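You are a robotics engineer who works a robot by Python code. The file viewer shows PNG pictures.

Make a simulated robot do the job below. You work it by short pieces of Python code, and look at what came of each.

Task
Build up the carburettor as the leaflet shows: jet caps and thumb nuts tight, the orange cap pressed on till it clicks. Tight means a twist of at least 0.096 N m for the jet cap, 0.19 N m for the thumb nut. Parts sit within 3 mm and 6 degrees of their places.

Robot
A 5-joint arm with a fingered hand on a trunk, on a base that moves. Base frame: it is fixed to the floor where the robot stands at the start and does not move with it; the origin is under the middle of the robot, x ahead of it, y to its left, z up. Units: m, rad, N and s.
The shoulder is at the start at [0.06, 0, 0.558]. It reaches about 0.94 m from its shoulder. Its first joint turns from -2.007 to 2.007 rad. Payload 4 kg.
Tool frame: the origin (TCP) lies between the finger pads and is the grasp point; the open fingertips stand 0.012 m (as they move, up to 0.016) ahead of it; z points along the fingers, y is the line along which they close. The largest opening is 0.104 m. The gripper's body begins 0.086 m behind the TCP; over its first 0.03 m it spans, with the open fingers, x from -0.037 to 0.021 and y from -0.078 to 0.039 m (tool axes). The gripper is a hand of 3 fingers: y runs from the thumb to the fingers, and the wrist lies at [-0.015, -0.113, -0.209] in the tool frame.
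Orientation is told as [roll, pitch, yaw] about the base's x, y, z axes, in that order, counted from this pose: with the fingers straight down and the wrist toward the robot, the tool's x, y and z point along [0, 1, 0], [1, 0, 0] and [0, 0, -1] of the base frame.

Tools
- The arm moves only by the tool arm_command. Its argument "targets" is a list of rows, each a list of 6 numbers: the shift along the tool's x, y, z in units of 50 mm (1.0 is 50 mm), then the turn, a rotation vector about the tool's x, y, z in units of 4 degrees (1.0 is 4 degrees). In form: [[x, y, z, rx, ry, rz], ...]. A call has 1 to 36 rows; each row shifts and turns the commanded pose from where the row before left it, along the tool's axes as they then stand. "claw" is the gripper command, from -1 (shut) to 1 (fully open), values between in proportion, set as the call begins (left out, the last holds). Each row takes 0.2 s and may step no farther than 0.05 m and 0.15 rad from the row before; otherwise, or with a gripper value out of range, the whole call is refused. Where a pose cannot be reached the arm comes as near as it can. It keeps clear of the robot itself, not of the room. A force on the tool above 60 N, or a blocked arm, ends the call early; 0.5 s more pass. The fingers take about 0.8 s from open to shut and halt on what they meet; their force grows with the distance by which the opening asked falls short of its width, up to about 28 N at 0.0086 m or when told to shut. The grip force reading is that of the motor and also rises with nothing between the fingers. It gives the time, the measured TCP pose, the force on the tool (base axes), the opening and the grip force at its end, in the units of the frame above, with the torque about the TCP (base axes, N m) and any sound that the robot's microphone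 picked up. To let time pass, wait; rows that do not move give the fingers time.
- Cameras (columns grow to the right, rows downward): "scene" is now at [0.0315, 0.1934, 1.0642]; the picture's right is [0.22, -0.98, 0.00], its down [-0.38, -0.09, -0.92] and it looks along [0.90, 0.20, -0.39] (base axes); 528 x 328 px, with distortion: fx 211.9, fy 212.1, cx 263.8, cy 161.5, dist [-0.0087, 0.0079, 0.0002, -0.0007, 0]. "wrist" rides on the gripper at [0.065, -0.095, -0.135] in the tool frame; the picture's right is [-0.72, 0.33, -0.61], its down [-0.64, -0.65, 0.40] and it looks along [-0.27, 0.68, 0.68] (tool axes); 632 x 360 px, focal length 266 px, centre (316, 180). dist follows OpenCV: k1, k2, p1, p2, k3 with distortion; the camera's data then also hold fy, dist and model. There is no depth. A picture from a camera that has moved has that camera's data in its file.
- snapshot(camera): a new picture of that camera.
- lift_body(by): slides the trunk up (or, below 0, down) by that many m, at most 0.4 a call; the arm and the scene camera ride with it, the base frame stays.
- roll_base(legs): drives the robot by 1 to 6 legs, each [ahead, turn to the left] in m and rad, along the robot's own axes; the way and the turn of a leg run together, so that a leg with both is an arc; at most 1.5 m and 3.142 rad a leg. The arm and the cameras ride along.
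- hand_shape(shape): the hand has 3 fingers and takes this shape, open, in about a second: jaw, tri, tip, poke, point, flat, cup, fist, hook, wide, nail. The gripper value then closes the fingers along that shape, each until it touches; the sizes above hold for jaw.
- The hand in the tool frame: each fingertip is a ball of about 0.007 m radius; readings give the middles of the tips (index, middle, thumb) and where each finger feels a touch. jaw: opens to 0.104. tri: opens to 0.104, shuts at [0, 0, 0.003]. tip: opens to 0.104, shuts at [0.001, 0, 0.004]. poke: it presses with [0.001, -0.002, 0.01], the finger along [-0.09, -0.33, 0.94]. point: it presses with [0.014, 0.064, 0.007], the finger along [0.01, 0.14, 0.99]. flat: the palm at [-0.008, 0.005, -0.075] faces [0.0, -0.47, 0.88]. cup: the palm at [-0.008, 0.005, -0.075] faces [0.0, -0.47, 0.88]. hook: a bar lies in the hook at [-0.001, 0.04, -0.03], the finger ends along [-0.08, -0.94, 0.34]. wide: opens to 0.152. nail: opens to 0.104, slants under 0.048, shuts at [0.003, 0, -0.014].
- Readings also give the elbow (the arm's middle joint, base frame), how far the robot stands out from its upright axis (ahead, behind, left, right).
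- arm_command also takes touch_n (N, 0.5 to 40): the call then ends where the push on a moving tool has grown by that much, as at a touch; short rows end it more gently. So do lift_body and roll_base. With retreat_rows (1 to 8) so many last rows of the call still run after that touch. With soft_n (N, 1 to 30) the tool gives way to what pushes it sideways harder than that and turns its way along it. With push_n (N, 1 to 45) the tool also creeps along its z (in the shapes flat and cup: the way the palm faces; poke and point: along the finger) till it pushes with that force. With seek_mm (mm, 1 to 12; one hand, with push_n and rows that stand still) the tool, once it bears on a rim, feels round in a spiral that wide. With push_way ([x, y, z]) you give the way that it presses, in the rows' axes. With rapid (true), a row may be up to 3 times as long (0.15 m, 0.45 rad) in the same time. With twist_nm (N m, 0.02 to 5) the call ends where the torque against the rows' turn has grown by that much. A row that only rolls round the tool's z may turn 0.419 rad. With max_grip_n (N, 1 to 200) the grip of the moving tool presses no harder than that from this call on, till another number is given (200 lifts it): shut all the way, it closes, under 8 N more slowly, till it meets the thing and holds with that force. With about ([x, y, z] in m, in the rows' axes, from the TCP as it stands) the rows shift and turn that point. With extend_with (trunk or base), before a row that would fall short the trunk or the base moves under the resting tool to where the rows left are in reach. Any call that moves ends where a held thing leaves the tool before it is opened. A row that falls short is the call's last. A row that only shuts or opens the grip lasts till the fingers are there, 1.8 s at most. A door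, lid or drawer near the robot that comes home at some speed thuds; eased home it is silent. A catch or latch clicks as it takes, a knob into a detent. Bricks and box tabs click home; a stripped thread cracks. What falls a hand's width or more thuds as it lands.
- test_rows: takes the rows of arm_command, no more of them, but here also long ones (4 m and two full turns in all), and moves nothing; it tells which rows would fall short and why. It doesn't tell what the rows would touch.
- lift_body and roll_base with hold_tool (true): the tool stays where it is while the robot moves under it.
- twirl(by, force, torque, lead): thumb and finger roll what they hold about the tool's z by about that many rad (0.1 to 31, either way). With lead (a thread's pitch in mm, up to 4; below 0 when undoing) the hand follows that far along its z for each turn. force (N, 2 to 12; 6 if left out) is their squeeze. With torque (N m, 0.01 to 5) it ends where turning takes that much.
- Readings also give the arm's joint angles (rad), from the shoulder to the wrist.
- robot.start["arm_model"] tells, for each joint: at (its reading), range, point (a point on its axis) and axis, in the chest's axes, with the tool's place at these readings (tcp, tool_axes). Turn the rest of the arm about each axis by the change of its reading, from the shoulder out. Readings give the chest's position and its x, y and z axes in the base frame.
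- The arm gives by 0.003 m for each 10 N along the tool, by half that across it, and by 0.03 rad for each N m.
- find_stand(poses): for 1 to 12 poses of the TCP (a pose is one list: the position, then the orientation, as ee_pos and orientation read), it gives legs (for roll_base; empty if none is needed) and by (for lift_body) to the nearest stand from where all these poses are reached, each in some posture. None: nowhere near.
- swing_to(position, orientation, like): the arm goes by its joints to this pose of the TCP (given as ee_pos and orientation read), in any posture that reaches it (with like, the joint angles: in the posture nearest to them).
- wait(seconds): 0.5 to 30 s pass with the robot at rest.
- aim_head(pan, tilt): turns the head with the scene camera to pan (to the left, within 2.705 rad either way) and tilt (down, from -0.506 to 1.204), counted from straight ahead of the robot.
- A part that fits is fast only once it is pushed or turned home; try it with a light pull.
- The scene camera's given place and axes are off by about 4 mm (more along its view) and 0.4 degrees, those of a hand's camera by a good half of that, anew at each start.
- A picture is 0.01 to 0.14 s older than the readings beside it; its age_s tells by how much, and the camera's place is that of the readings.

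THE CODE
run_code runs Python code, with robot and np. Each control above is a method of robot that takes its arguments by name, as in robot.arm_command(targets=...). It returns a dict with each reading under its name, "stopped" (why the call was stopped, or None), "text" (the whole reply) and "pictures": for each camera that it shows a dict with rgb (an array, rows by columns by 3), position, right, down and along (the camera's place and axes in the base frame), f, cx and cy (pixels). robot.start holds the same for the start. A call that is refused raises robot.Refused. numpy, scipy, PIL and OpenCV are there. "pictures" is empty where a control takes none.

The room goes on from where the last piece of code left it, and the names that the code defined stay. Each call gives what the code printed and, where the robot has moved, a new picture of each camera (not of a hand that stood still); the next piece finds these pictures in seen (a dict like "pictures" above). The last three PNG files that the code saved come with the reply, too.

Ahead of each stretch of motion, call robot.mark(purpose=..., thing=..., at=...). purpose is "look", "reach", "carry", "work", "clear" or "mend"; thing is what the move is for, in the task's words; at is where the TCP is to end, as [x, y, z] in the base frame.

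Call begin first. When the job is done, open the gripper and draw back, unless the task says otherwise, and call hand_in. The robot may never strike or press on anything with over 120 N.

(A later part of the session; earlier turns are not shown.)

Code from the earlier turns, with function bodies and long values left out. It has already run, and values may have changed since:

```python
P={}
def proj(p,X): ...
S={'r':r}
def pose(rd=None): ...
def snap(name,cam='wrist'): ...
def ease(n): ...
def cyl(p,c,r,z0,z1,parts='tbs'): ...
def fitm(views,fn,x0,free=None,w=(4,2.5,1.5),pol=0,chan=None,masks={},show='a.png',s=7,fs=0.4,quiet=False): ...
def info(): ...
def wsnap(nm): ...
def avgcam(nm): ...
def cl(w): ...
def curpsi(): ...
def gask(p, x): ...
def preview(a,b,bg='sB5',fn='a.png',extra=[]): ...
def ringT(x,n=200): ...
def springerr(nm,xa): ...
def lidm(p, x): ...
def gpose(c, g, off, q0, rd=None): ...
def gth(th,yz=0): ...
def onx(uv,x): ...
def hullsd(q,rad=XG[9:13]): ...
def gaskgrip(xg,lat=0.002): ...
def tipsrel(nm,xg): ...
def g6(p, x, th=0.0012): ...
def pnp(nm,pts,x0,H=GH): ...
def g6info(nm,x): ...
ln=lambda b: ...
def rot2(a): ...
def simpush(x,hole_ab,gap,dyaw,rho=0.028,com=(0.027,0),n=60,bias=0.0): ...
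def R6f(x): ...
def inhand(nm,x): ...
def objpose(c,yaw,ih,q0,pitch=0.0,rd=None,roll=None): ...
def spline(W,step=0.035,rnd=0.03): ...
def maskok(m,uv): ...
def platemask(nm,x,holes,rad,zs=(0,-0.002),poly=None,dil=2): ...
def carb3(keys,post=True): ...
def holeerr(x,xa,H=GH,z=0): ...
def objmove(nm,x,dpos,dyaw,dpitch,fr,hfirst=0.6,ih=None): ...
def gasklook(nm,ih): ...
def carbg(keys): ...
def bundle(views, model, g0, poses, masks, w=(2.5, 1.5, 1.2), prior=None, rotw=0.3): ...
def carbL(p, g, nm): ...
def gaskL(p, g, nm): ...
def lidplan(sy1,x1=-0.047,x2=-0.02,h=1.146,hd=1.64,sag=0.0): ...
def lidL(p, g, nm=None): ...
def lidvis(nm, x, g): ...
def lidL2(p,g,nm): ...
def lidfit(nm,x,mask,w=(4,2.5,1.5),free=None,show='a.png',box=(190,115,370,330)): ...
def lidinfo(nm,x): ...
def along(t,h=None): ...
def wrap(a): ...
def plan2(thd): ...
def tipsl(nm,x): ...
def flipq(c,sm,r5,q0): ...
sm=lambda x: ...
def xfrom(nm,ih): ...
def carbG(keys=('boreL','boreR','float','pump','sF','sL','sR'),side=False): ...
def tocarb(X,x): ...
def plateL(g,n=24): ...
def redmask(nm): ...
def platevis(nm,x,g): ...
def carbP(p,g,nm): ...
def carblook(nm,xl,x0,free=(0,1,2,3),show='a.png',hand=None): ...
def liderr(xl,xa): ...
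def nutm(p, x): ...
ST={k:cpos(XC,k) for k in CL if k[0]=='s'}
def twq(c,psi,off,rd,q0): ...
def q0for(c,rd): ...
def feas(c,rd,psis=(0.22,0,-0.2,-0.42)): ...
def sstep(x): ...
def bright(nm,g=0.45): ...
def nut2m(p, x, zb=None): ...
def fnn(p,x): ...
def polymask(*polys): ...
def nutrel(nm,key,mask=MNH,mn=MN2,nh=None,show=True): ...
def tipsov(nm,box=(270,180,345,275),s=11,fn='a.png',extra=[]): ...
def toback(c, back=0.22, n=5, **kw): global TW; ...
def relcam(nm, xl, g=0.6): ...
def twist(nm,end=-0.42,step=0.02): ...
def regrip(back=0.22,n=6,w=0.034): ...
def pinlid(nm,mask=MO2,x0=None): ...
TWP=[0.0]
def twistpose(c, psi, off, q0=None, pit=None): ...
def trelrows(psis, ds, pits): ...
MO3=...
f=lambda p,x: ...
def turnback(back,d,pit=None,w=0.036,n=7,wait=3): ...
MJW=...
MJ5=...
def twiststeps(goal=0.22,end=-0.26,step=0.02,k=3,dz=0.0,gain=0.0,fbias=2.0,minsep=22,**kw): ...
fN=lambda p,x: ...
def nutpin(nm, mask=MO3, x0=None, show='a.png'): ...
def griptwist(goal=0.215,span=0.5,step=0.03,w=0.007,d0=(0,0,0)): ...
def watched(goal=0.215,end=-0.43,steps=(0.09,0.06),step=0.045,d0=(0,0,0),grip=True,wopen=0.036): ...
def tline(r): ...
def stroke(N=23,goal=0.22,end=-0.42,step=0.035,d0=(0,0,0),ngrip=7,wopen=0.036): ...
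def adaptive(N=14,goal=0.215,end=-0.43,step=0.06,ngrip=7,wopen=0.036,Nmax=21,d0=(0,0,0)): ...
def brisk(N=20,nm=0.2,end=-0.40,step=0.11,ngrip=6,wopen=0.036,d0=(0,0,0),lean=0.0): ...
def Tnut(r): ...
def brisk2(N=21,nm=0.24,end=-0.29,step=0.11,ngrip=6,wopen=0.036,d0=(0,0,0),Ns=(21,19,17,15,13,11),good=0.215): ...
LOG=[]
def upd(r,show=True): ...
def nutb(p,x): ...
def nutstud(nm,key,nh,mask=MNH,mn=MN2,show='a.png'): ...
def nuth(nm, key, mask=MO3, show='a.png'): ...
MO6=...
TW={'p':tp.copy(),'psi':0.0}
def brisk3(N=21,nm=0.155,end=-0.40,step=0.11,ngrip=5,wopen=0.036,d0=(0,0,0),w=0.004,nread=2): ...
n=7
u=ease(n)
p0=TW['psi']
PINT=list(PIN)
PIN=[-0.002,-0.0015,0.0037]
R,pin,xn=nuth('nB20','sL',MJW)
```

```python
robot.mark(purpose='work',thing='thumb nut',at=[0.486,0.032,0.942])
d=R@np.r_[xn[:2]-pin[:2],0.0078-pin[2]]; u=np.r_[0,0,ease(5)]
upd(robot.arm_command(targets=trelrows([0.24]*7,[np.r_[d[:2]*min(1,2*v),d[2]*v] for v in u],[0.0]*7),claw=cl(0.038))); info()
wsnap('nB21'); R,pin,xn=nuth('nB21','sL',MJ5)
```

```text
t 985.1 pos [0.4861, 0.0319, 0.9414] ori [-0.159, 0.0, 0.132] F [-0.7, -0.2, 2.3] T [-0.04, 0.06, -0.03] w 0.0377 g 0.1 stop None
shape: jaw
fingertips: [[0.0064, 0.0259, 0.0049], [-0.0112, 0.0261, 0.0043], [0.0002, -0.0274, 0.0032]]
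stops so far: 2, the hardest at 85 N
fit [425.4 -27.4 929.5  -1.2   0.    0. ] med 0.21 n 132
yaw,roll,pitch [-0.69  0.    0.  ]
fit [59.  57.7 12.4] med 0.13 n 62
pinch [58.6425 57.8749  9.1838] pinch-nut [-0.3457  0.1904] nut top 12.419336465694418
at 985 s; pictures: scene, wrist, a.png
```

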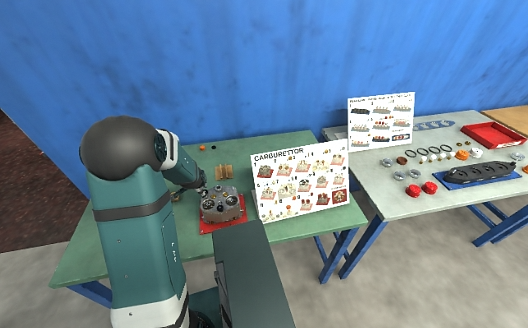

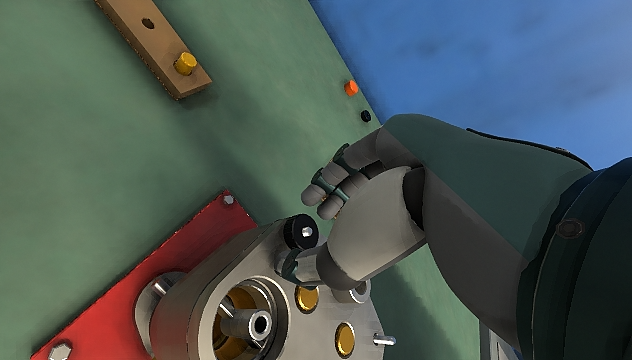

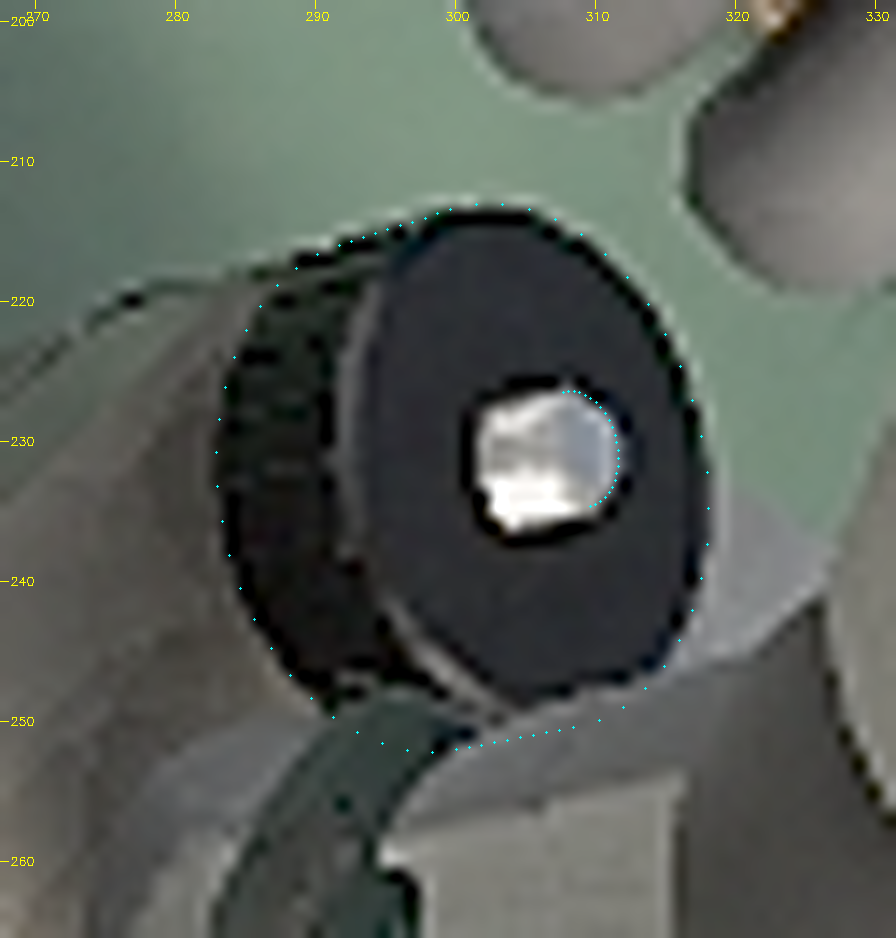

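```python
def tline(r):
    t=np.array(r['fingertips'])*1000; tc=r.get('touch') or [None]*3; tc=[None if v is None else (np.array(v)*1000).round(1).tolist() for v in tc]
    ks=(0,2) if r['shape']!='jaw' else (0,1,2)
    print(r['time'],'psi %.3f'%curpsi(),'T',r['wrist_torque'],'F',r['force'],'w',r['gripper_width'],r['grip_force'],*[t[k] for k in ks],*[tc[k] for k in ks],r['ee_pos'],(r['stopped'] or '')[:60])
H=brisk3(N=22,end=-0.295,step=0.08,d0=(0.0002,-0.0002,0.0003),w=0.004,nm=0.19,nread=2)
```

```text
989.5 psi -0.293 T [0.03, -0.04, 0.03] F [-2.8, 4.5, 2.5] w 0.0055 12.6 [6.1 6.  4.2] [-12.5   9.    4.2] [ -4.2 -13.9   3.3] [2.2, 6.8, 7.5] [-10.5, 8.7, 6.4] [-3.5, -13.3, 3.1] [0.4865, 0.0334, 0.9446] 
991.3 psi -0.295 T [-0.01, -0.05, 0.05] F [0.2, 1.4, 1.3] w 0.0371 0.1 [ 5.4 24.5  3.6] [-10.7  26.1   4.2] [ -0.9 -26.    2.5] None None None [0.4871, 0.0311, 0.9432] 
[0.035]
at 991 s; pictures: scene, wrist
```

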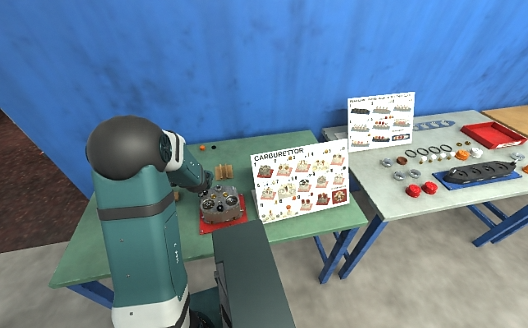

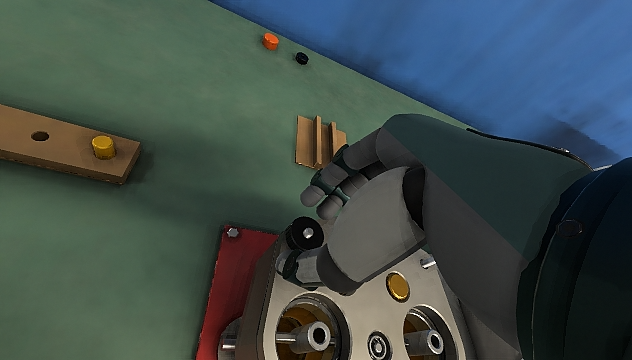

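```python
known=('time','ee_pos','orientation','force','mean force','wrist_torque','gripper_width','grip_force','shape','fingertips','touch','joint','elbow','trunk','robot x','stands','chest','head','stop','fingers rolled','strokes')
for r in LOG:
    for l in r['text'].split('\n'):
        if not l.startswith(known): print(r['time'],l)
wsnap('nB22')
from scipy.ndimage import map_coordinates
def protr(nm,key,mask,x0=None):
    # length of the bright stud along the view, in mm of height; the camera is placed against the nut's own outline
    p=P[bright(nm,0.6)]; c0=np.r_[ST[key],0.9433]
    xn=fitm([nm+'b'],lambda p,x: cyl(p,x[:2],0.0126,0.9433-0.009,0.9433-0.0009,'tbs'),c0[:2] if x0 is None else x0,w=(4,2.5,1.5,1.2),masks={nm+'b':mask},show=None,quiet=True)
    c=np.r_[xn,0.9433]; v=c-p['position']; el=np.arcsin(-v[2]/np.linalg.norm(v)); e1=np.r_[v[:2],0]/np.hypot(*v[:2]); e2=np.cross([0,0,1],e1)
    t=np.arange(-0.007,0.014,0.0001); s=np.linspace(-0.0012,0.0012,7); g=P[nm]['rgb'].astype(float).mean(2)
    pr=np.mean([map_coordinates(g,proj(p,c+t[:,None]*e1+k*e2)[:,::-1].T,order=3) for k in s],0)
    lo=np.median(pr[t>0.011]); hi=np.median(pr[(t>0.002)&(t<0.004)]); 
    i=np.where(pr>70)[0]; a,b=i[0],i[-1]
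    def cross(i0,i1,lv): 
        seg=pr[i0:i1]; tt=t[i0:i1]; j=np.where(np.diff(np.sign(seg-lv)))[0][0]; return tt[j]+(lv-seg[j])/(seg[j+1]-seg[j])*0.0001
    near=cross(max(0,a-15),a+15,0.5*pr[a+8:a+14].mean()); far=cross(b-15,b+15,0.5*pr[b-14:b-8].mean())
    return np.degrees(el),(far-0.0025)*np.tan(el)*1000,(far-near-0.0055)*np.tan(el)*1000
for k,m in [('nB7',MO6),('nB8',MO6),('nB9',MO3),('nB10',MO3),('nB11',MO3),('nB12',MO3),('nB13',MO3),('nB14',MO3),('nB15',MO3),('nB16',MO3),('nB17',MO3),('nB18',MO3),('nB19',MO3),('nB20',MJW),('nB21',MJ5),('nB22',MJ5)]:
    print(k,np.round(protr(k,'sL',m),2))
for k in ['nA9','nA11','nA12','nA13','nA14','nA17','nA18','nA20','nA22','nA23','nA24','nA25','nA26','nA27','nA28','nA29']: print(k,np.round(protr(k,'sF',MO3),2))
```

```text
Traceback (most recent call last):
  File "code297", line 21, in <module>
    print(k,np.round(protr(k,'sL',m),2))
                     ~~~~~^^^^^^^^^^
  File "code297", line 18, in protr
    near=cross(max(0,a-15),a+15,0.5*pr[a+8:a+14].mean()); far=cross(b-15,b+15,0.5*pr[b-14:b-8].mean())
                                                              ~~~~~^^^^^^^^^^^^^^^^^^^^^^^^^^^^^^^^^^^
  File "code297", line 17, in cross
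    seg=pr[i0:i1]; tt=t[i0:i1]; j=np.where(np.diff(np.sign(seg-lv)))[0][0]; return tt[j]+(lv-seg[j])/(seg[j+1]-seg[j])*0.0001
                                  ~~~~~~~~~~~~~~~~~~~~~~~~~~~~~~~~~~~~~^^^
IndexError: index 0 is out of bounds for axis 0 with size 0
at 992 s; pictures: none, as the robot has not moved
```

```python
def protr(nm,key,mask,x0=None,ret=False):
    p=P[bright(nm,0.6)]; c0=np.r_[ST[key],0.9433]; f=lambda p,x: cyl(p,x[:2],0.0126,0.9433-0.009,0.9433-0.0009,'tbs')
    xn=fitm([nm+'b'],f,c0[:2] if x0 is None else x0,w=(4,2.5,1.5,1.2),masks={nm+'b':mask},show=None,quiet=True)
    c=np.r_[xn,0.9433]; v=c-p['position']; el=np.arcsin(-v[2]/np.linalg.norm(v)); e1=np.r_[v[:2],0]/np.hypot(*v[:2]); e2=np.cross([0,0,1],e1)
    t=np.arange(-0.008,0.0105,0.0001); s=np.linspace(-0.001,0.001,7); g=P[nm]['rgb'].astype(float).mean(2)
    pr=np.mean([map_coordinates(g,proj(p,c+t[:,None]*e1+k*e2)[:,::-1].T,order=3) for k in s],0); gr=np.gradient(pr)
    def peak(lo,hi,sg):
        m=(t>lo)&(t<hi); w=np.clip(sg*gr[m],0,None); w=np.clip(w-0.4*w.max(),0,None); return (w*t[m]).sum()/w.sum()
    near=peak(-0.006,-0.001,1); far=peak(0.003,0.0102,-1)
    return np.degrees(el),(far-0.0025)*np.tan(el)*1000,(far-near-0.0055)*np.tan(el)*1000
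for k,m in [('nB7',MO6),('nB8',MO6),('nB9',MO3),('nB10',MO3),('nB11',MO3),('nB12',MO3),('nB13',MO3),('nB14',MO3),('nB15',MO3),('nB16',MO3),('nB17',MO3),('nB18',MO3),('nB19',MO3),('nB20',MJW),('nB21',MJ5),('nB22',MJ5)]:
    print(k,np.round(protr(k,'sL',m),2))
for k in ['nA9','nA11','nA12','nA13','nA14','nA17','nA18','nA20','nA22','nA23','nA24','nA25','nA26','nA27','nA28','nA29']: print(k,np.round(protr(k,'sF',MO3),2))
```

```text
nB7 [49.51  2.79  3.89]
nB8 [49.47  3.05  4.2 ]
nB9 [38.61  3.21  4.35]
nB10 [40.95  3.08  4.08]
nB11 [43.58  3.3   4.17]
nB12 [40.62  3.17  4.19]
nB13 [47.41  2.93  4.04]
nB14 [52.13  3.02  4.32]
nB15 [51.7   3.09  4.09]
nB16 [58.11  3.08  4.13]
nB17 [47.36  3.19  4.21]
nB18 [47.29  3.13  4.2 ]
nB19 [47.83  3.04  4.17]
nB20 [47.9   3.2   4.16]
nB21 [44.25  2.8   3.94]
nB22 [55.52  2.95  3.95]
nA9 [44.66  3.13  4.16]
nA11 [56.94  2.99  3.74]
nA12 [44.93  3.2   4.35]
nA13 [44.3   2.99  4.13]
nA14 [43.89  3.19  4.27]
nA17 [49.79  3.19  4.38]
nA18 [45.26  3.16  4.27]
nA20 [43.56  3.15  4.25]
nA22 [35.02  3.29  4.31]
nA23 [48.31  3.16  4.31]
nA24 [43.94  3.08  4.14]
nA25 [55.52  2.97  3.86]
nA26 [41.4   3.29  4.34]
nA27 [42.07  3.14  4.15]
nA28 [42.55  3.21  4.22]
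nA29 [42.79  3.1   4.06]
at 992 s; pictures: none, as the robot has not moved
```

```python
robot.mark(purpose='mend',thing='thumb nut',at=[0.485,0.030,0.942])
n=4; u=ease(n); p0=TW['psi']; print(p0)
upd(robot.arm_command(targets=trelrows(list(p0+u*(0-p0)),[[0,-0.002*v,0.018*min(1,v*1.5)] for v in u],[0]*n))); TW['psi']=0.0; TWP[0]=0.0
upd(robot.hand_shape(shape='tip')); PIN=list(PINT)
wsnap('nB23'); R,pin,xn=nuth('nB23','sL',MJW,show=None)
d=R@np.r_[xn[:2]+[-0.001,0]-pin[:2],0]; d[2]=0.9422-pose()[0][2]; u=np.r_[0,0,ease(4)]; print(d*1000)
upd(robot.arm_command(targets=trelrows([0.0]*6,[np.r_[d[:2]*min(1,2*v),d[2]*v] for v in u],[0.0]*6),claw=cl(0.034))); info()
wsnap('nB24'); R,pin,xn=nuth('nB24','sL',MO3)
```

```text
-0.29000000000000004
t 992.7 pos [0.486, 0.0295, 0.9611] ori [0.005, 0.006, -0.107] F [0.6, -0.5, -0.1] T [0.02, 0.03, 0.01] w 0.0366 g 0.2 stop None
t 993.6 pos [0.4858, 0.0297, 0.9611] ori [0.006, 0.005, -0.108] F [1.3, -0.5, 1.0] T [-0.01, -0.01, -0.02] w 0.0967 g 0.1 stop None
fit [424.  -27.4 931.   -1.2   0.    0. ] med 0.23 n 120
yaw,roll,pitch [-0.69  0.    0.  ]
fit [58.9 57.7 12.5] med 0.11 n 75
pinch [59.8787 58.1495 26.9754] pinch-nut [0.9958 0.4669] nut top 12.467412999945989
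[ -2.0013  -0.443  -18.9   ]
t 996.7 pos [0.4839, 0.0292, 0.9418] ori [0.006, 0.005, -0.108] F [-0.4, -0.3, 0.2] T [-0.03, 0.0, -0.04] w 0.0342 g 0.1 stop None
shape: tip
fingertips: [[0.0001, 0.024, 0.0043], [-0.0093, -0.0041, -0.047], [0.0004, -0.0246, 0.003]]
stops so far: 2, the hardest at 85 N
fit [424.7 -27.5 929.6  -1.7   0.    0. ] med 0.22 n 135
yaw,roll,pitch [-0.95  0.    0.  ]
fit [58.8 57.7 12.3] med 0.15 n 66
pinch [57.7349 58.1655  8.5546] pinch-nut [-1.0393  0.447 ] nut top 12.28091070822453
at 997 s; pictures: scene, wrist, a.png
```

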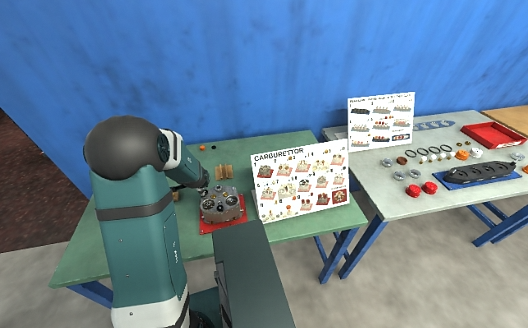

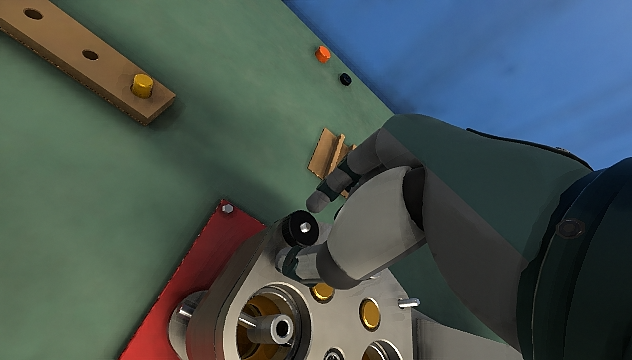

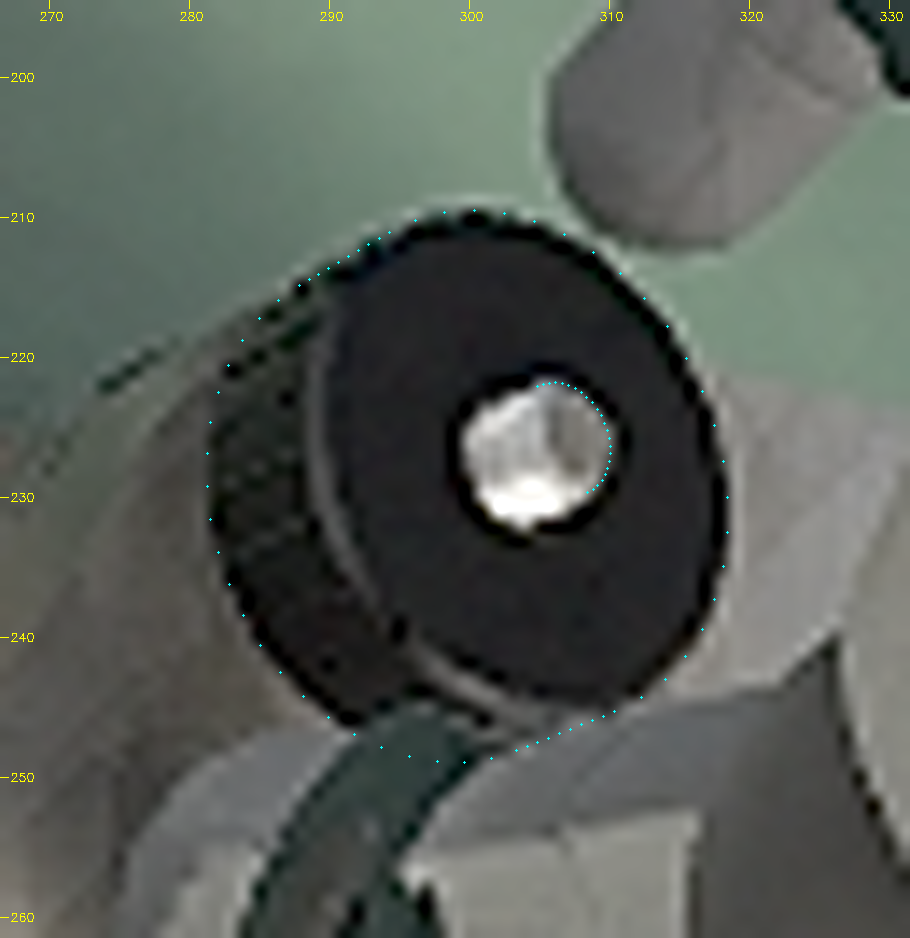

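```python
import inspect
print(TW,TWP,PIN)
wsnap('c0'); 
R,pin,xn=nuth('c0','sL',MO6)
print(R,pin,xn)
```

```text
{'p': array([0.4824, 0.0281, 0.9421]), 'psi': 0.0} [0.0] [0.0003, -0.001, 0.0037]
fit [424.7 -27.5 929.6  -1.7   0.    0. ] med 0.2 n 139
yaw,roll,pitch [-0.97  0.    0.  ]
fit [58.7 57.7 12.3] med 0.15 n 72
pinch [57.7043 58.1686  8.5342] pinch-nut [-1.0362  0.4431] nut top 12.259307399783246
[[ 0.9999  0.017   0.    ]
 [-0.017   0.9999 -0.    ]
 [-0.      0.      1.    ]] [0.0577 0.0582 0.0085] [0.0587 0.0577 0.0123]
at 997 s; pictures: a.png
```

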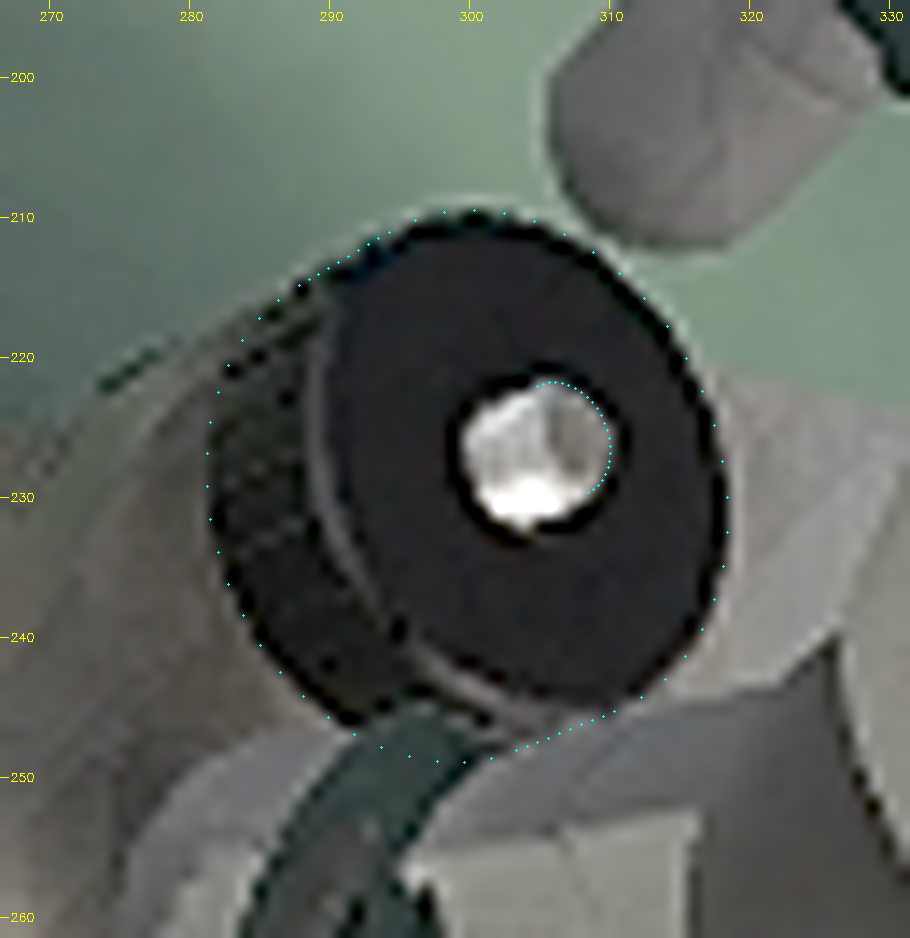

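```python
robot.mark(purpose='work',thing='thumb nut (left stud)',at=[0.4839,0.0292,0.9418])
r=upd(robot.twirl(by=1.5,force=12,torque=0.05,lead=0.1)); print(r['text'])
wsnap('c1'); R,pin,xn=nuth('c1','sL',MO6)
```

```text
t 1002.4 pos [0.484, 0.0293, 0.942] ori [0.006, 0.005, -0.108] F [-0.1, 0.4, 0.0] T [0.02, -0.01, 0.01] w 0.0289 g 0.1 stop the twist at the wrist rose to the torque asked for
time: 1002.4
ee_pos: [0.484, 0.0293, 0.942]
orientation: [0.006, 0.005, -0.108]
force: [-0.1, 0.4, 0.0]
mean force: [-0.53, 0.1, 0.17]
wrist_torque: [0.02, -0.01, 0.01]
gripper_width: 0.0289
grip_force: 0.1
shape: tip
fingertips: [[0.0007, 0.0202, 0.0031], [-0.0092, -0.0025, -0.0525], [0.0004, -0.0207, 0.0024]]
joint angles: [1.728, 0.442, 0.0, 2.157, 0.0, -0.099, 0.009]
elbow: [0.1593, 0.0494, 1.4362]
trunk travel left (down, up): [-0.659, 0.331]
robot x, y, heading: [-0.0176, 0.0063, 1.625]
stands out: [0.286, 0.286, 0.326, 0.551]
chest position: [-0.0175, 0.0048, 1.1454]
chest axes: [[-0.0562, 0.9984, -0.0001], [-0.9984, -0.0562, 0.0001], [0.0001, 0.0001, 1.0]]
head pan, tilt: [-1.85, 0.75]
stops so far: 2, the hardest at 85 N
fingers rolled: 0.436
strokes: 1
stopped: the twist at the wrist rose to the torque asked for
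fit [424.9 -27.3 930.2  -1.6   0.    0. ] med 0.23 n 133
yaw,roll,pitch [-0.91  0.    0.  ]
fit [58.8 57.7 12.2] med 0.11 n 69
pinch [57.7464 57.9892  8.0914] pinch-nut [-1.0694  0.3259] nut top 12.196295643045673
at 1002 s; pictures: scene, wrist, a.png
```

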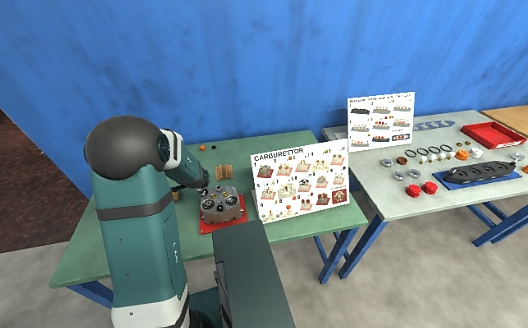

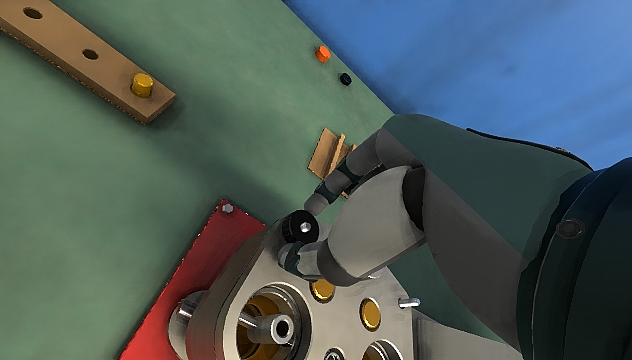

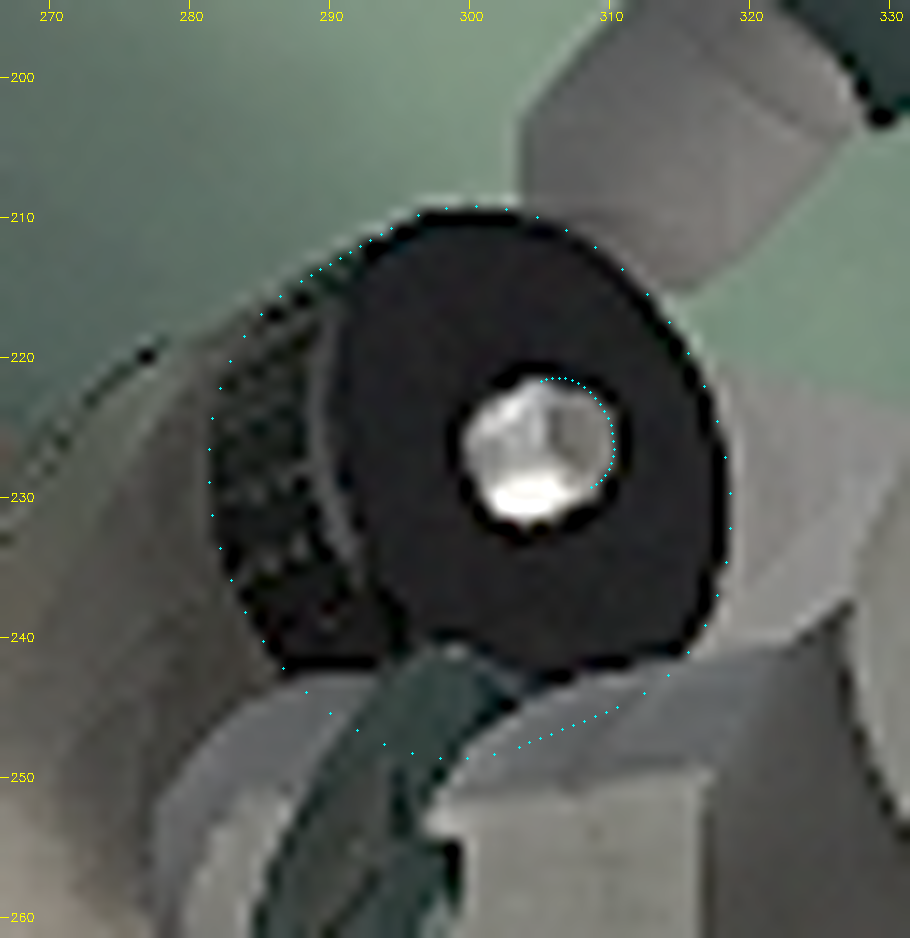

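```python
from PIL import Image
def kn(nms,box=(276,205,324,255),s=10,fn='a.png',g=0.5,mx=70):
    ims=[]
    for nm in nms:
        I=P[nm]['rgb'].astype(float)
        I=np.clip(I/mx,0,1)**g*255
        ims.append(np.array(Image.fromarray(I.astype(np.uint8)).crop(box).resize(((box[2]-box[0])*s,(box[3]-box[1])*s),Image.BICUBIC)))
    Image.fromarray(np.hstack(ims)).save(fn)
kn(['c0','c1'])
print([(l['time'],l.get('fingers rolled'),l.get('stopped')) for l in LOG if any('roll' in k for k in l)])
print(list(LOG[-1].keys()))
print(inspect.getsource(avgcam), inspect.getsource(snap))
print(list(P.keys())[-60:])
```

```text
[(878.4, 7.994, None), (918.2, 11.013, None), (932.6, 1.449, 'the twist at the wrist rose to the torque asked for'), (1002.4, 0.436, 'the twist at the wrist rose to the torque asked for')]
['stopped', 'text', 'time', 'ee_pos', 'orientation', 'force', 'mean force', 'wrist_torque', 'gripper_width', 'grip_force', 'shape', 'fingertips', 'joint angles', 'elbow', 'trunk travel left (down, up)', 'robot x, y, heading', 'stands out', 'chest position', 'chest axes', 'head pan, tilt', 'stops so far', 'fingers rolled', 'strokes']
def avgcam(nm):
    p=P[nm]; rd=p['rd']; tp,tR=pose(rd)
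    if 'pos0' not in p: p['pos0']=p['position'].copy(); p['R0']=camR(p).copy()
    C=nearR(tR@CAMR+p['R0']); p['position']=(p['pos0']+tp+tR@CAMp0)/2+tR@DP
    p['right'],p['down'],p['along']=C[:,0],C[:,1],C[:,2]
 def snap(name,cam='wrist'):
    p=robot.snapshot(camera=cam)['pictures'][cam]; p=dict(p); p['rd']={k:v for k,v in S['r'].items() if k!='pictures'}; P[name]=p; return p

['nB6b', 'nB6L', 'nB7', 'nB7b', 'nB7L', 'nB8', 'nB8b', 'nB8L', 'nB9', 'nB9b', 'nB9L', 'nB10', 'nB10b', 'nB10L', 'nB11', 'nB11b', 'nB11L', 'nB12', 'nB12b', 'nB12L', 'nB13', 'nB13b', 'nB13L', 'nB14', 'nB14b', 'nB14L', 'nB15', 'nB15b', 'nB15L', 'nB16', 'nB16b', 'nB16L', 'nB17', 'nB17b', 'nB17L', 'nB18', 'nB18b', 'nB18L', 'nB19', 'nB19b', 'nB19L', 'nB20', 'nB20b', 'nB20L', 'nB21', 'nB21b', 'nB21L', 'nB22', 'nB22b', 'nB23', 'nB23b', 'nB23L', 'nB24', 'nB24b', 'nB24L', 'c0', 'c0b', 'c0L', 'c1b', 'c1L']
at 1002 s; pictures: a.png
```

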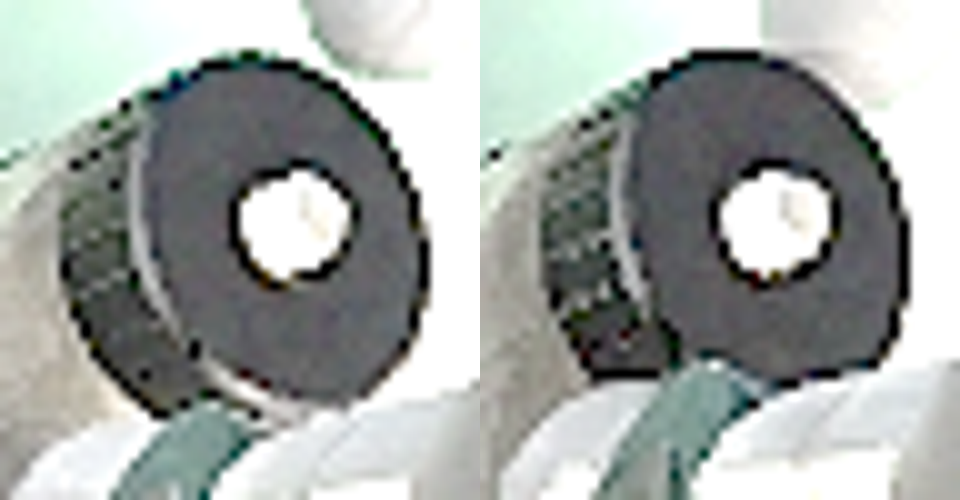

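```python
r=upd(robot.twirl(by=1.5,force=12,torque=0.05,lead=0.1)); print(r['fingers rolled'],r['strokes'],r['fingertips'])
wsnap('c2'); R,pin,xn=nuth('c2','sL',MO6,show=None); kn(['c0','c1','c2'],s=7)
```

```text
t 1007.7 pos [0.484, 0.0291, 0.942] ori [0.006, 0.005, -0.108] F [0.5, -0.1, 0.3] T [0.03, -0.01, 0.0] w 0.0274 g 0.0 stop the twist at the wrist rose to the torque asked for
0.471 1 [[0.0003, 0.0206, 0.0033], [-0.007, -0.0027, -0.0518], [0.0005, -0.0229, 0.0037]]
fit [424.9 -27.3 930.1  -1.8   0.    0. ] med 0.19 n 140
yaw,roll,pitch [-1.  0.  0.]
fit [58.7 57.8 12.3] med 0.15 n 69
pinch [57.6295 58.0229  8.1426] pinch-nut [-1.0934  0.2248] nut top 12.289892931459407
at 1008 s; pictures: scene, wrist, a.png
```

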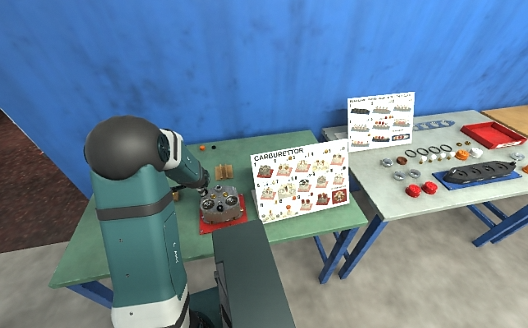

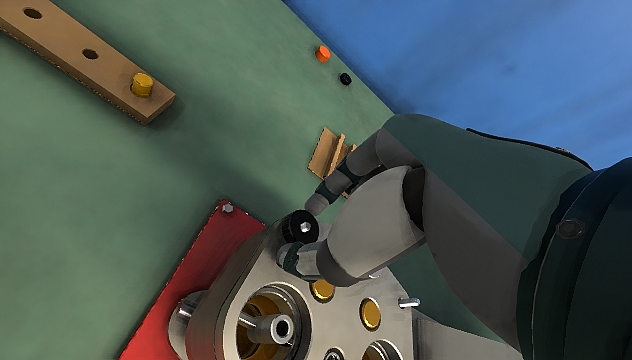

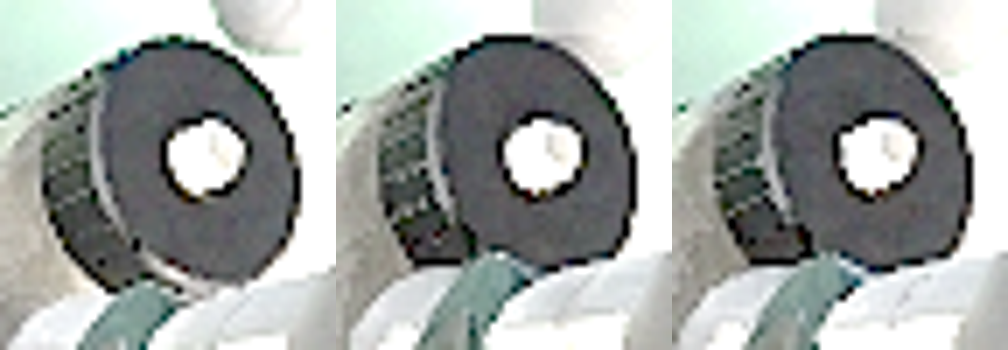

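```python
for l in LOG:
    if l['time']>925:
        t=np.array(l['fingertips'])*1000
        print(l['time'],'yaw %.3f'%l['orientation'][2],'T',l['wrist_torque'],'Tn %.3f'%Tnut(l),'F',l['force'],'w',l['gripper_width'],l['grip_force'],t[0],t[2],l['ee_pos'],(l['stopped'] or '')[:40])
```

```text
932.6 yaw -0.101 T [0.01, 0.02, 0.03] Tn 0.031 F [0.6, -0.4, 0.1] w 0.0265 0.0 [ 1.1 19.   4.5] [  1.  -19.2   1.5] [0.4824, 0.0281, 0.9421] the twist at the wrist rose to the torqu
934.3 yaw 0.301 T [0.0, 0.01, -0.01] Tn -0.010 F [-0.1, 1.0, -0.6] w 0.0363 0.0 [ 0.3 25.3  3.4] [  0.2 -26.3   3.1] [0.4844, 0.0317, 0.9422] 
938.3 yaw -0.517 T [-0.03, 0.0, 0.11] Tn 0.096 F [-1.8, -6.9, 1.1] w 0.0157 21.9 [ 1.7 11.2  4.3] [ -4.9 -15.    1.1] [0.4837, 0.0266, 0.9428] 
938.6 yaw -0.517 T [-0.06, -0.01, 0.16] Tn 0.153 F [-2.7, -7.8, 0.0] w 0.0157 22.0 [ 2.2 13.4  4.2] [ -4.1 -15.2   1.4] [0.4835, 0.0264, 0.9428] 
939.3 yaw -0.518 T [-0.03, -0.02, 0.02] Tn 0.011 F [-4.3, -13.2, 0.1] w 0.0156 21.5 [ 5.5 12.6  3.6] [ -0.4 -15.3   2. ] [0.4818, 0.0248, 0.941] 
941.9 yaw -0.518 T [-0.02, 0.06, -0.02] Tn -0.020 F [-0.3, -0.4, 0.3] w 0.0377 0.1 [ 0.3 24.7  4.2] [  0.1 -26.2   3. ] [0.4811, 0.0258, 0.9426] 
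943.9 yaw 0.218 T [0.03, 0.0, -0.01] Tn -0.010 F [0.1, -0.1, -0.2] w 0.0378 0.1 [ 0.3 24.7  4.2] [  0.1 -26.2   3. ] [0.4837, 0.0306, 0.9415] 
946.4 yaw 0.218 T [0.29, -0.88, 0.15] Tn 0.184 F [-15.6, 15.8, 40.5] w 0.0023 11.4 [2.4 1.1 2. ] [-1.1 -5.2  0.3] [0.4878, 0.0319, 0.9545] stopped in row 7: the force on the tool 
947.3 yaw 0.217 T [0.03, 0.02, -0.03] Tn -0.032 F [1.9, 0.9, -0.3] w 0.0 21.3 [ 3.  -2.1  2.6] [-5.   0.1 -0.6] [0.488, 0.0317, 0.9546] stopped in row 1: the held thing left th
948.7 yaw 0.217 T [-0.02, -0.02, 0.0] Tn 0.001 F [-0.2, 1.0, -0.8] w 0.0368 0.0 [ 0.6 23.5  3.5] [  0.3 -25.9   3.2] [0.4877, 0.0318, 0.9546] 
949.6 yaw 0.215 T [0.0, 0.08, -0.05] Tn -0.050 F [-0.4, 0.8, 3.1] w 0.0371 0.2 [ 0.5 25.   3.6] [  0.3 -25.9   3.2] [0.4852, 0.0314, 0.9416] 
953.0 yaw 0.046 T [-0.08, 0.24, -0.02] Tn -0.014 F [1.9, 1.1, 1.8] w 0.0054 10.7 [3.3 1.5 1.8] [ 0.7 -6.6  1. ] [0.4883, 0.0323, 0.9538] stopped in row 9: the force on the tool 
954.2 yaw 0.047 T [0.0, 0.02, 0.03] Tn 0.029 F [1.0, 0.2, 0.3] w 0.0364 0.1 [-0.7 26.   3.9] [ -0.3 -26.2   3.1] [0.4885, 0.0318, 0.9521] 
955.7 yaw -0.162 T [0.02, -0.02, -0.01] Tn -0.010 F [-0.4, -0.2, -0.2] w 0.0364 0.1 [-0.7 26.   3.9] [ -0.3 -26.2   3.1] [0.4847, 0.03, 0.9446] 
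957.4 yaw -0.160 T [0.01, 0.08, 0.0] Tn -0.000 F [1.1, 0.6, 2.1] w 0.0373 0.1 [-0.3 26.9  4.2] [ -0.3 -26.2   3.1] [0.4863, 0.029, 0.94] 
960.8 yaw -0.602 T [0.02, -0.16, 0.15] Tn 0.171 F [3.7, 5.0, 6.9] w 0.0071 17.2 [1.6 6.7 2.9] [-11.8 -13.6   2.7] [0.4877, 0.031, 0.9452] stopped in row 11: the torque grew by th
961.5 yaw -0.602 T [-0.01, -0.12, 0.12] Tn 0.121 F [1.3, 0.3, 6.2] w 0.006 8.4 [3.7 7.7 3.7] [-11.2 -13.3   2.4] [0.487, 0.0307, 0.9456] 
962.1 yaw -0.602 T [-0.03, -0.11, 0.14] Tn 0.140 F [2.3, 0.6, 6.2] w 0.0061 7.3 [1.5 8.  4.4] [-10.6 -13.5   1.9] [0.4872, 0.0305, 0.9456] 
964.3 yaw -0.602 T [-0.02, 0.0, 0.03] Tn 0.030 F [0.2, -0.5, -0.5] w 0.039 0.0 [-0.2 24.5  4. ] [ -0.8 -26.2   3.4] [0.4875, 0.031, 0.9462] 
966.2 yaw 0.026 T [-0.01, 0.06, 0.02] Tn 0.020 F [-0.4, -0.1, 2.6] w 0.039 0.1 [-0.2 24.5  4. ] [ -0.4 -25.5   2.8] [0.4851, 0.0271, 0.9415] 
966.7 yaw 0.025 T [0.01, 0.05, 0.03] Tn 0.029 F [0.6, -0.3, 1.4] w 0.0386 0.0 [-0.2 24.5  4. ] [ -0.4 -25.5   2.8] [0.4847, 0.0305, 0.9401] 
969.4 yaw -0.526 T [0.15, -0.22, 0.25] Tn 0.275 F [0.0, 12.1, 14.6] w 0.013 21.2 [2.8 9.9 2.9] [ -8.2 -12.3   1.1] [0.4858, 0.0306, 0.9422] 
970.1 yaw -0.522 T [-0.16, 0.56, 0.11] Tn 0.112 F [3.0, 1.9, 4.6] w 0.0103 21.2 [1.9 8.2 3. ] [ -8.8 -12.4   0.9] [0.4871, 0.0302, 0.9425] 
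970.8 yaw -0.525 T [-0.1, -0.05, -0.02] Tn -0.017 F [1.8, 2.2, 0.7] w 0.0092 21.4 [3.3 8.9 4.2] [ -9.3 -11.6   1. ] [0.4864, 0.0296, 0.9417] 
972.4 yaw -0.523 T [-0.05, 0.04, 0.02] Tn 0.020 F [-0.2, 0.2, 1.3] w 0.0372 0.1 [ 0.1 25.3  3.9] [ -0.2 -25.9   3.1] [0.484, 0.0288, 0.9424] 
974.2 yaw 0.023 T [-0.01, 0.01, -0.01] Tn -0.010 F [-0.2, 0.4, -0.4] w 0.0368 0.1 [-0.4 24.9  3.9] [ -0.2 -25.9   3.1] [0.4864, 0.0308, 0.9431] 
977.3 yaw -0.476 T [0.04, -0.02, 0.07] Tn 0.067 F [6.0, 0.9, 1.2] w 0.0086 19.4 [0.3 9.8 3.7] [ -6.2 -13.5   2.3] [0.486, 0.029, 0.942] 
979.5 yaw -0.478 T [-0.01, 0.01, -0.01] Tn -0.010 F [-0.3, 0.0, -0.2] w 0.0374 0.1 [ 0.1 24.7  4.4] [  0.1 -25.5   2.6] [0.4861, 0.0287, 0.9431] 
981.4 yaw 0.132 T [0.0, 0.03, 0.0] Tn 0.000 F [0.2, 0.5, 0.9] w 0.0368 0.0 [ 0.1 24.7  4.4] [  0.1 -25.5   2.6] [0.4855, 0.0317, 0.9617] 
982.3 yaw 0.132 T [0.02, -0.01, 0.01] Tn 0.006 F [-1.5, 0.1, 0.8] w 0.0955 0.1 [ 6.3 58.2  2.7] [  0.4 -58.1   1.9] [0.4856, 0.0318, 0.9617] 
985.1 yaw 0.132 T [-0.04, 0.06, -0.03] Tn -0.032 F [-0.7, -0.2, 2.3] w 0.0377 0.1 [ 6.4 25.9  4.9] [  0.2 -27.4   3.2] [0.4861, 0.0319, 0.9414] 
989.5 yaw -0.397 T [0.03, -0.04, 0.03] Tn 0.035 F [-2.8, 4.5, 2.5] w 0.0055 12.6 [6.1 6.  4.2] [ -4.2 -13.9   3.3] [0.4865, 0.0334, 0.9446] 
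991.3 yaw -0.397 T [-0.01, -0.05, 0.05] Tn 0.050 F [0.2, 1.4, 1.3] w 0.0371 0.1 [ 5.4 24.5  3.6] [ -0.9 -26.    2.5] [0.4871, 0.0311, 0.9432] 
992.7 yaw -0.107 T [0.02, 0.03, 0.01] Tn 0.011 F [0.6, -0.5, -0.1] w 0.0366 0.2 [ 5.4 24.5  3.6] [ -0.9 -26.    2.5] [0.486, 0.0295, 0.9611] 
993.6 yaw -0.108 T [-0.01, -0.01, -0.02] Tn -0.021 F [1.3, -0.5, 1.0] w 0.0967 0.1 [-0.7 57.9  2.3] [ -1.1 -59.4   2.9] [0.4858, 0.0297, 0.9611] 
996.7 yaw -0.108 T [-0.03, 0.0, -0.04] Tn -0.040 F [-0.4, -0.3, 0.2] w 0.0342 0.1 [ 0.1 24.   4.3] [  0.4 -24.6   3. ] [0.4839, 0.0292, 0.9418] 
1002.4 yaw -0.108 T [0.02, -0.01, 0.01] Tn 0.010 F [-0.1, 0.4, 0.0] w 0.0289 0.1 [ 0.7 20.2  3.1] [  0.4 -20.7   2.4] [0.484, 0.0293, 0.942] the twist at the wrist rose to the torqu
1007.7 yaw -0.108 T [0.03, -0.01, 0.0] Tn 0.000 F [0.5, -0.1, 0.3] w 0.0274 0.0 [ 0.3 20.6  3.3] [  0.5 -22.9   3.7] [0.484, 0.0291, 0.942] the twist at the wrist rose to the torqu
at 1008 s; pictures: none, as the robot has not moved
```

```python
print(len(LOG),LOG[0]['time'])
for l in LOG:
    if l['time']<=925:
        t=np.array(l['fingertips'])*1000
        print(l['time'],'yaw %.3f'%l['orientation'][2],'T',l['wrist_torque'],'Tn %.3f'%Tnut(l),'F',l['force'],'w',l['gripper_width'],l['grip_force'],t[0],t[2],l['ee_pos'],l.get('touch'),(l['stopped'] or '')[:40])
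print()
for l in LOG:
    if l['time']>925 and l.get('touch'): print(l['time'],l['touch'],l['fingertips'],l.get('mean force'))
```

```text
46 828.5
828.5 yaw 0.081 T [-0.01, 0.02, 0.04] Tn 0.040 F [0.0, -0.6, -1.0] w 0.0365 0.0 [ 0.7 25.   4. ] [ -0.3 -25.9   3. ] [0.743, 0.1441, 0.8855] None 
833.5 yaw 0.079 T [-0.02, 0.0, 0.02] Tn 0.020 F [-0.3, 0.7, -0.6] w 0.0365 0.1 [ 0.7 25.   4. ] [ -0.3 -25.9   3. ] [0.7451, 0.1418, 0.8335] None 
838.9 yaw 0.078 T [0.02, 0.03, 0.0] Tn -0.000 F [0.2, 0.3, 2.4] w 0.0182 5.3 [ 0.1 18.3  3.3] [ -0.4 -15.7   3.8] [0.7434, 0.1407, 0.832] [[-0.0002, 0.013, 0.0033], None, [0.0009, -0.0119, 0.0054]] 
842.2 yaw -0.099 T [0.01, 0.03, -0.02] Tn -0.019 F [-0.3, -0.9, 0.1] w 0.0182 4.8 [ 0.1 18.3  3.3] [ -0.4 -15.7   3.8] [0.4821, 0.0303, 0.9788] [[-0.0005, 0.0131, 0.0038], None, [0.0001, -0.0101, 0.0026]] 
847.0 yaw -0.101 T [0.0, 0.02, 0.0] Tn -0.000 F [-0.2, 0.4, -0.5] w 0.0183 4.9 [ 0.1 18.3  3.3] [ -0.4 -15.7   3.8] [0.4844, 0.0278, 0.9598] [[-0.0006, 0.0127, 0.0036], None, [0.0005, -0.0097, 0.0031]] 
854.0 yaw -0.101 T [-0.02, -0.05, -0.01] Tn -0.009 F [0.1, -0.9, 0.8] w 0.0191 5.3 [ 0.1 18.3  3.3] [ -0.4 -15.7   3.8] [0.4831, 0.0285, 0.9461] [[-0.0002, 0.013, 0.0051], None, [0.0008, -0.0097, 0.0027]] stopped in row 13: the force on the tool
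878.4 yaw -0.101 T [-0.01, 0.04, -0.02] Tn -0.021 F [0.3, 0.4, -0.5] w 0.0258 0.0 [ 6.9 21.6  4.7] [ -8.3 -18.    3.5] [0.4832, 0.029, 0.9434] None 
918.2 yaw -0.101 T [-0.02, -0.02, 0.0] Tn -0.001 F [0.2, 0.5, 0.3] w 0.0234 0.1 [ 6.8 20.9  4.5] [ -6.9 -18.4   3.8] [0.4825, 0.0281, 0.9424] None 

938.3 [[0.0022, 0.0098, 0.0041], None, [-0.0031, -0.0127, 0.0023]] [[0.0017, 0.0112, 0.0043], [-0.0082, -0.0037, -0.0584], [-0.0049, -0.015, 0.0011]] None
938.6 [[0.0023, 0.0094, 0.0043], None, [-0.0022, -0.0125, 0.0024]] [[0.0022, 0.0134, 0.0042], [-0.0082, -0.0037, -0.0584], [-0.0041, -0.0152, 0.0014]] [-2.52, -8.0, -0.41]
939.3 [[0.0064, 0.0094, 0.0042], None, [0.0015, -0.0136, 0.0025]] [[0.0055, 0.0126, 0.0036], [-0.0082, -0.0037, -0.0584], [-0.0004, -0.0153, 0.002]] [-4.29, -10.83, 0.18]
960.8 [[-0.0024, 0.0077, 0.0077], None, [-0.0108, -0.0122, 0.0017]] [[0.0016, 0.0067, 0.0029], [-0.0091, -0.002, -0.0589], [-0.0118, -0.0136, 0.0027]] None
961.5 [[0.0015, 0.0076, 0.006], None, [-0.0099, -0.0127, 0.0013]] [[0.0037, 0.0077, 0.0037], [-0.0091, -0.002, -0.0589], [-0.0112, -0.0133, 0.0024]] [0.82, 1.25, 6.72]
962.1 [[0.0001, 0.0072, 0.0063], None, [-0.0092, -0.0123, 0.0019]] [[0.0015, 0.008, 0.0044], [-0.0091, -0.002, -0.0589], [-0.0106, -0.0135, 0.0019]] [1.08, 0.69, 6.94]
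969.4 [[0.0026, 0.0092, 0.003], None, [-0.0073, -0.012, 0.0007]] [[0.0028, 0.0099, 0.0029], [-0.0093, -0.0033, -0.0574], [-0.0082, -0.0123, 0.0011]] None
970.1 [[0.0021, 0.009, 0.0034], None, [-0.0077, -0.0119, 0.003]] [[0.0019, 0.0082, 0.003], [-0.0094, -0.0023, -0.0588], [-0.0088, -0.0124, 0.0009]] [3.57, 5.75, 5.56]
970.8 [[0.0035, 0.0091, 0.0034], None, [-0.0089, -0.0111, 0.0005]] [[0.0033, 0.0089, 0.0042], [-0.0094, -0.0023, -0.0588], [-0.0093, -0.0116, 0.001]] [2.73, 5.4, 5.98]
977.3 [[0.0012, 0.0094, 0.0039], None, [-0.0049, -0.0123, 0.0018]] [[0.0003, 0.0098, 0.0037], [-0.008, -0.0016, -0.0583], [-0.0062, -0.0135, 0.0023]] None
989.5 [[0.0022, 0.0068, 0.0075], [-0.0105, 0.0087, 0.0064], [-0.0035, -0.0133, 0.0031]] [[0.0061, 0.006, 0.0042], [-0.0125, 0.009, 0.0042], [-0.0042, -0.0139, 0.0033]] None
at 1008 s; pictures: none, as the robot has not moved
```

```python
R,pin,xn=nuth('c2','sL',MO6,show=None)
d=R@np.r_[xn[:2]-pin[:2],0]; print(d*1000)
turnback(0.25,[d[0]*0.8,d[1],0],w=0.036,n=6,wait=1)
wsnap('c3'); R,pin,xn=nuth('c3','sL',MO6); tline(S['r'])
```

```text
fit [424.9 -27.3 930.1  -1.8   0.    0. ] med 0.19 n 140
yaw,roll,pitch [-1.  0.  0.]
fit [58.7 57.8 12.3] med 0.15 n 69
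pinch [57.6295 58.0229  8.1426] pinch-nut [-1.0934  0.2248] nut top 12.289892931459407
[ 1.0893 -0.2439  0.    ]
t 1009.6 pos [0.4859, 0.0295, 0.9427] ori [-0.17, 0.003, 0.14] F [-1.0, -1.3, 0.4] T [0.01, 0.02, 0.01] w 0.0376 g 0.1 stop None
fit [425.8 -26.9 932.5  -0.2   0.    0. ] med 0.29 n 129
yaw,roll,pitch [-0.14  0.    0.  ]
fit [58.3 57.8 12.4] med 0.15 n 72
pinch [59.3133 56.5094  6.6394] pinch-nut [ 1.0505 -1.2893] nut top 12.403280748556762
1009.6 psi 0.242 T [0.01, 0.02, 0.01] F [-1.0, -1.3, 0.4] w 0.0376 0.1 [ 0.1 24.8  3.4] [  0.1 -26.2   3.1] None None [0.4859, 0.0295, 0.9427]
at 1010 s; pictures: scene, wrist, a.png
```

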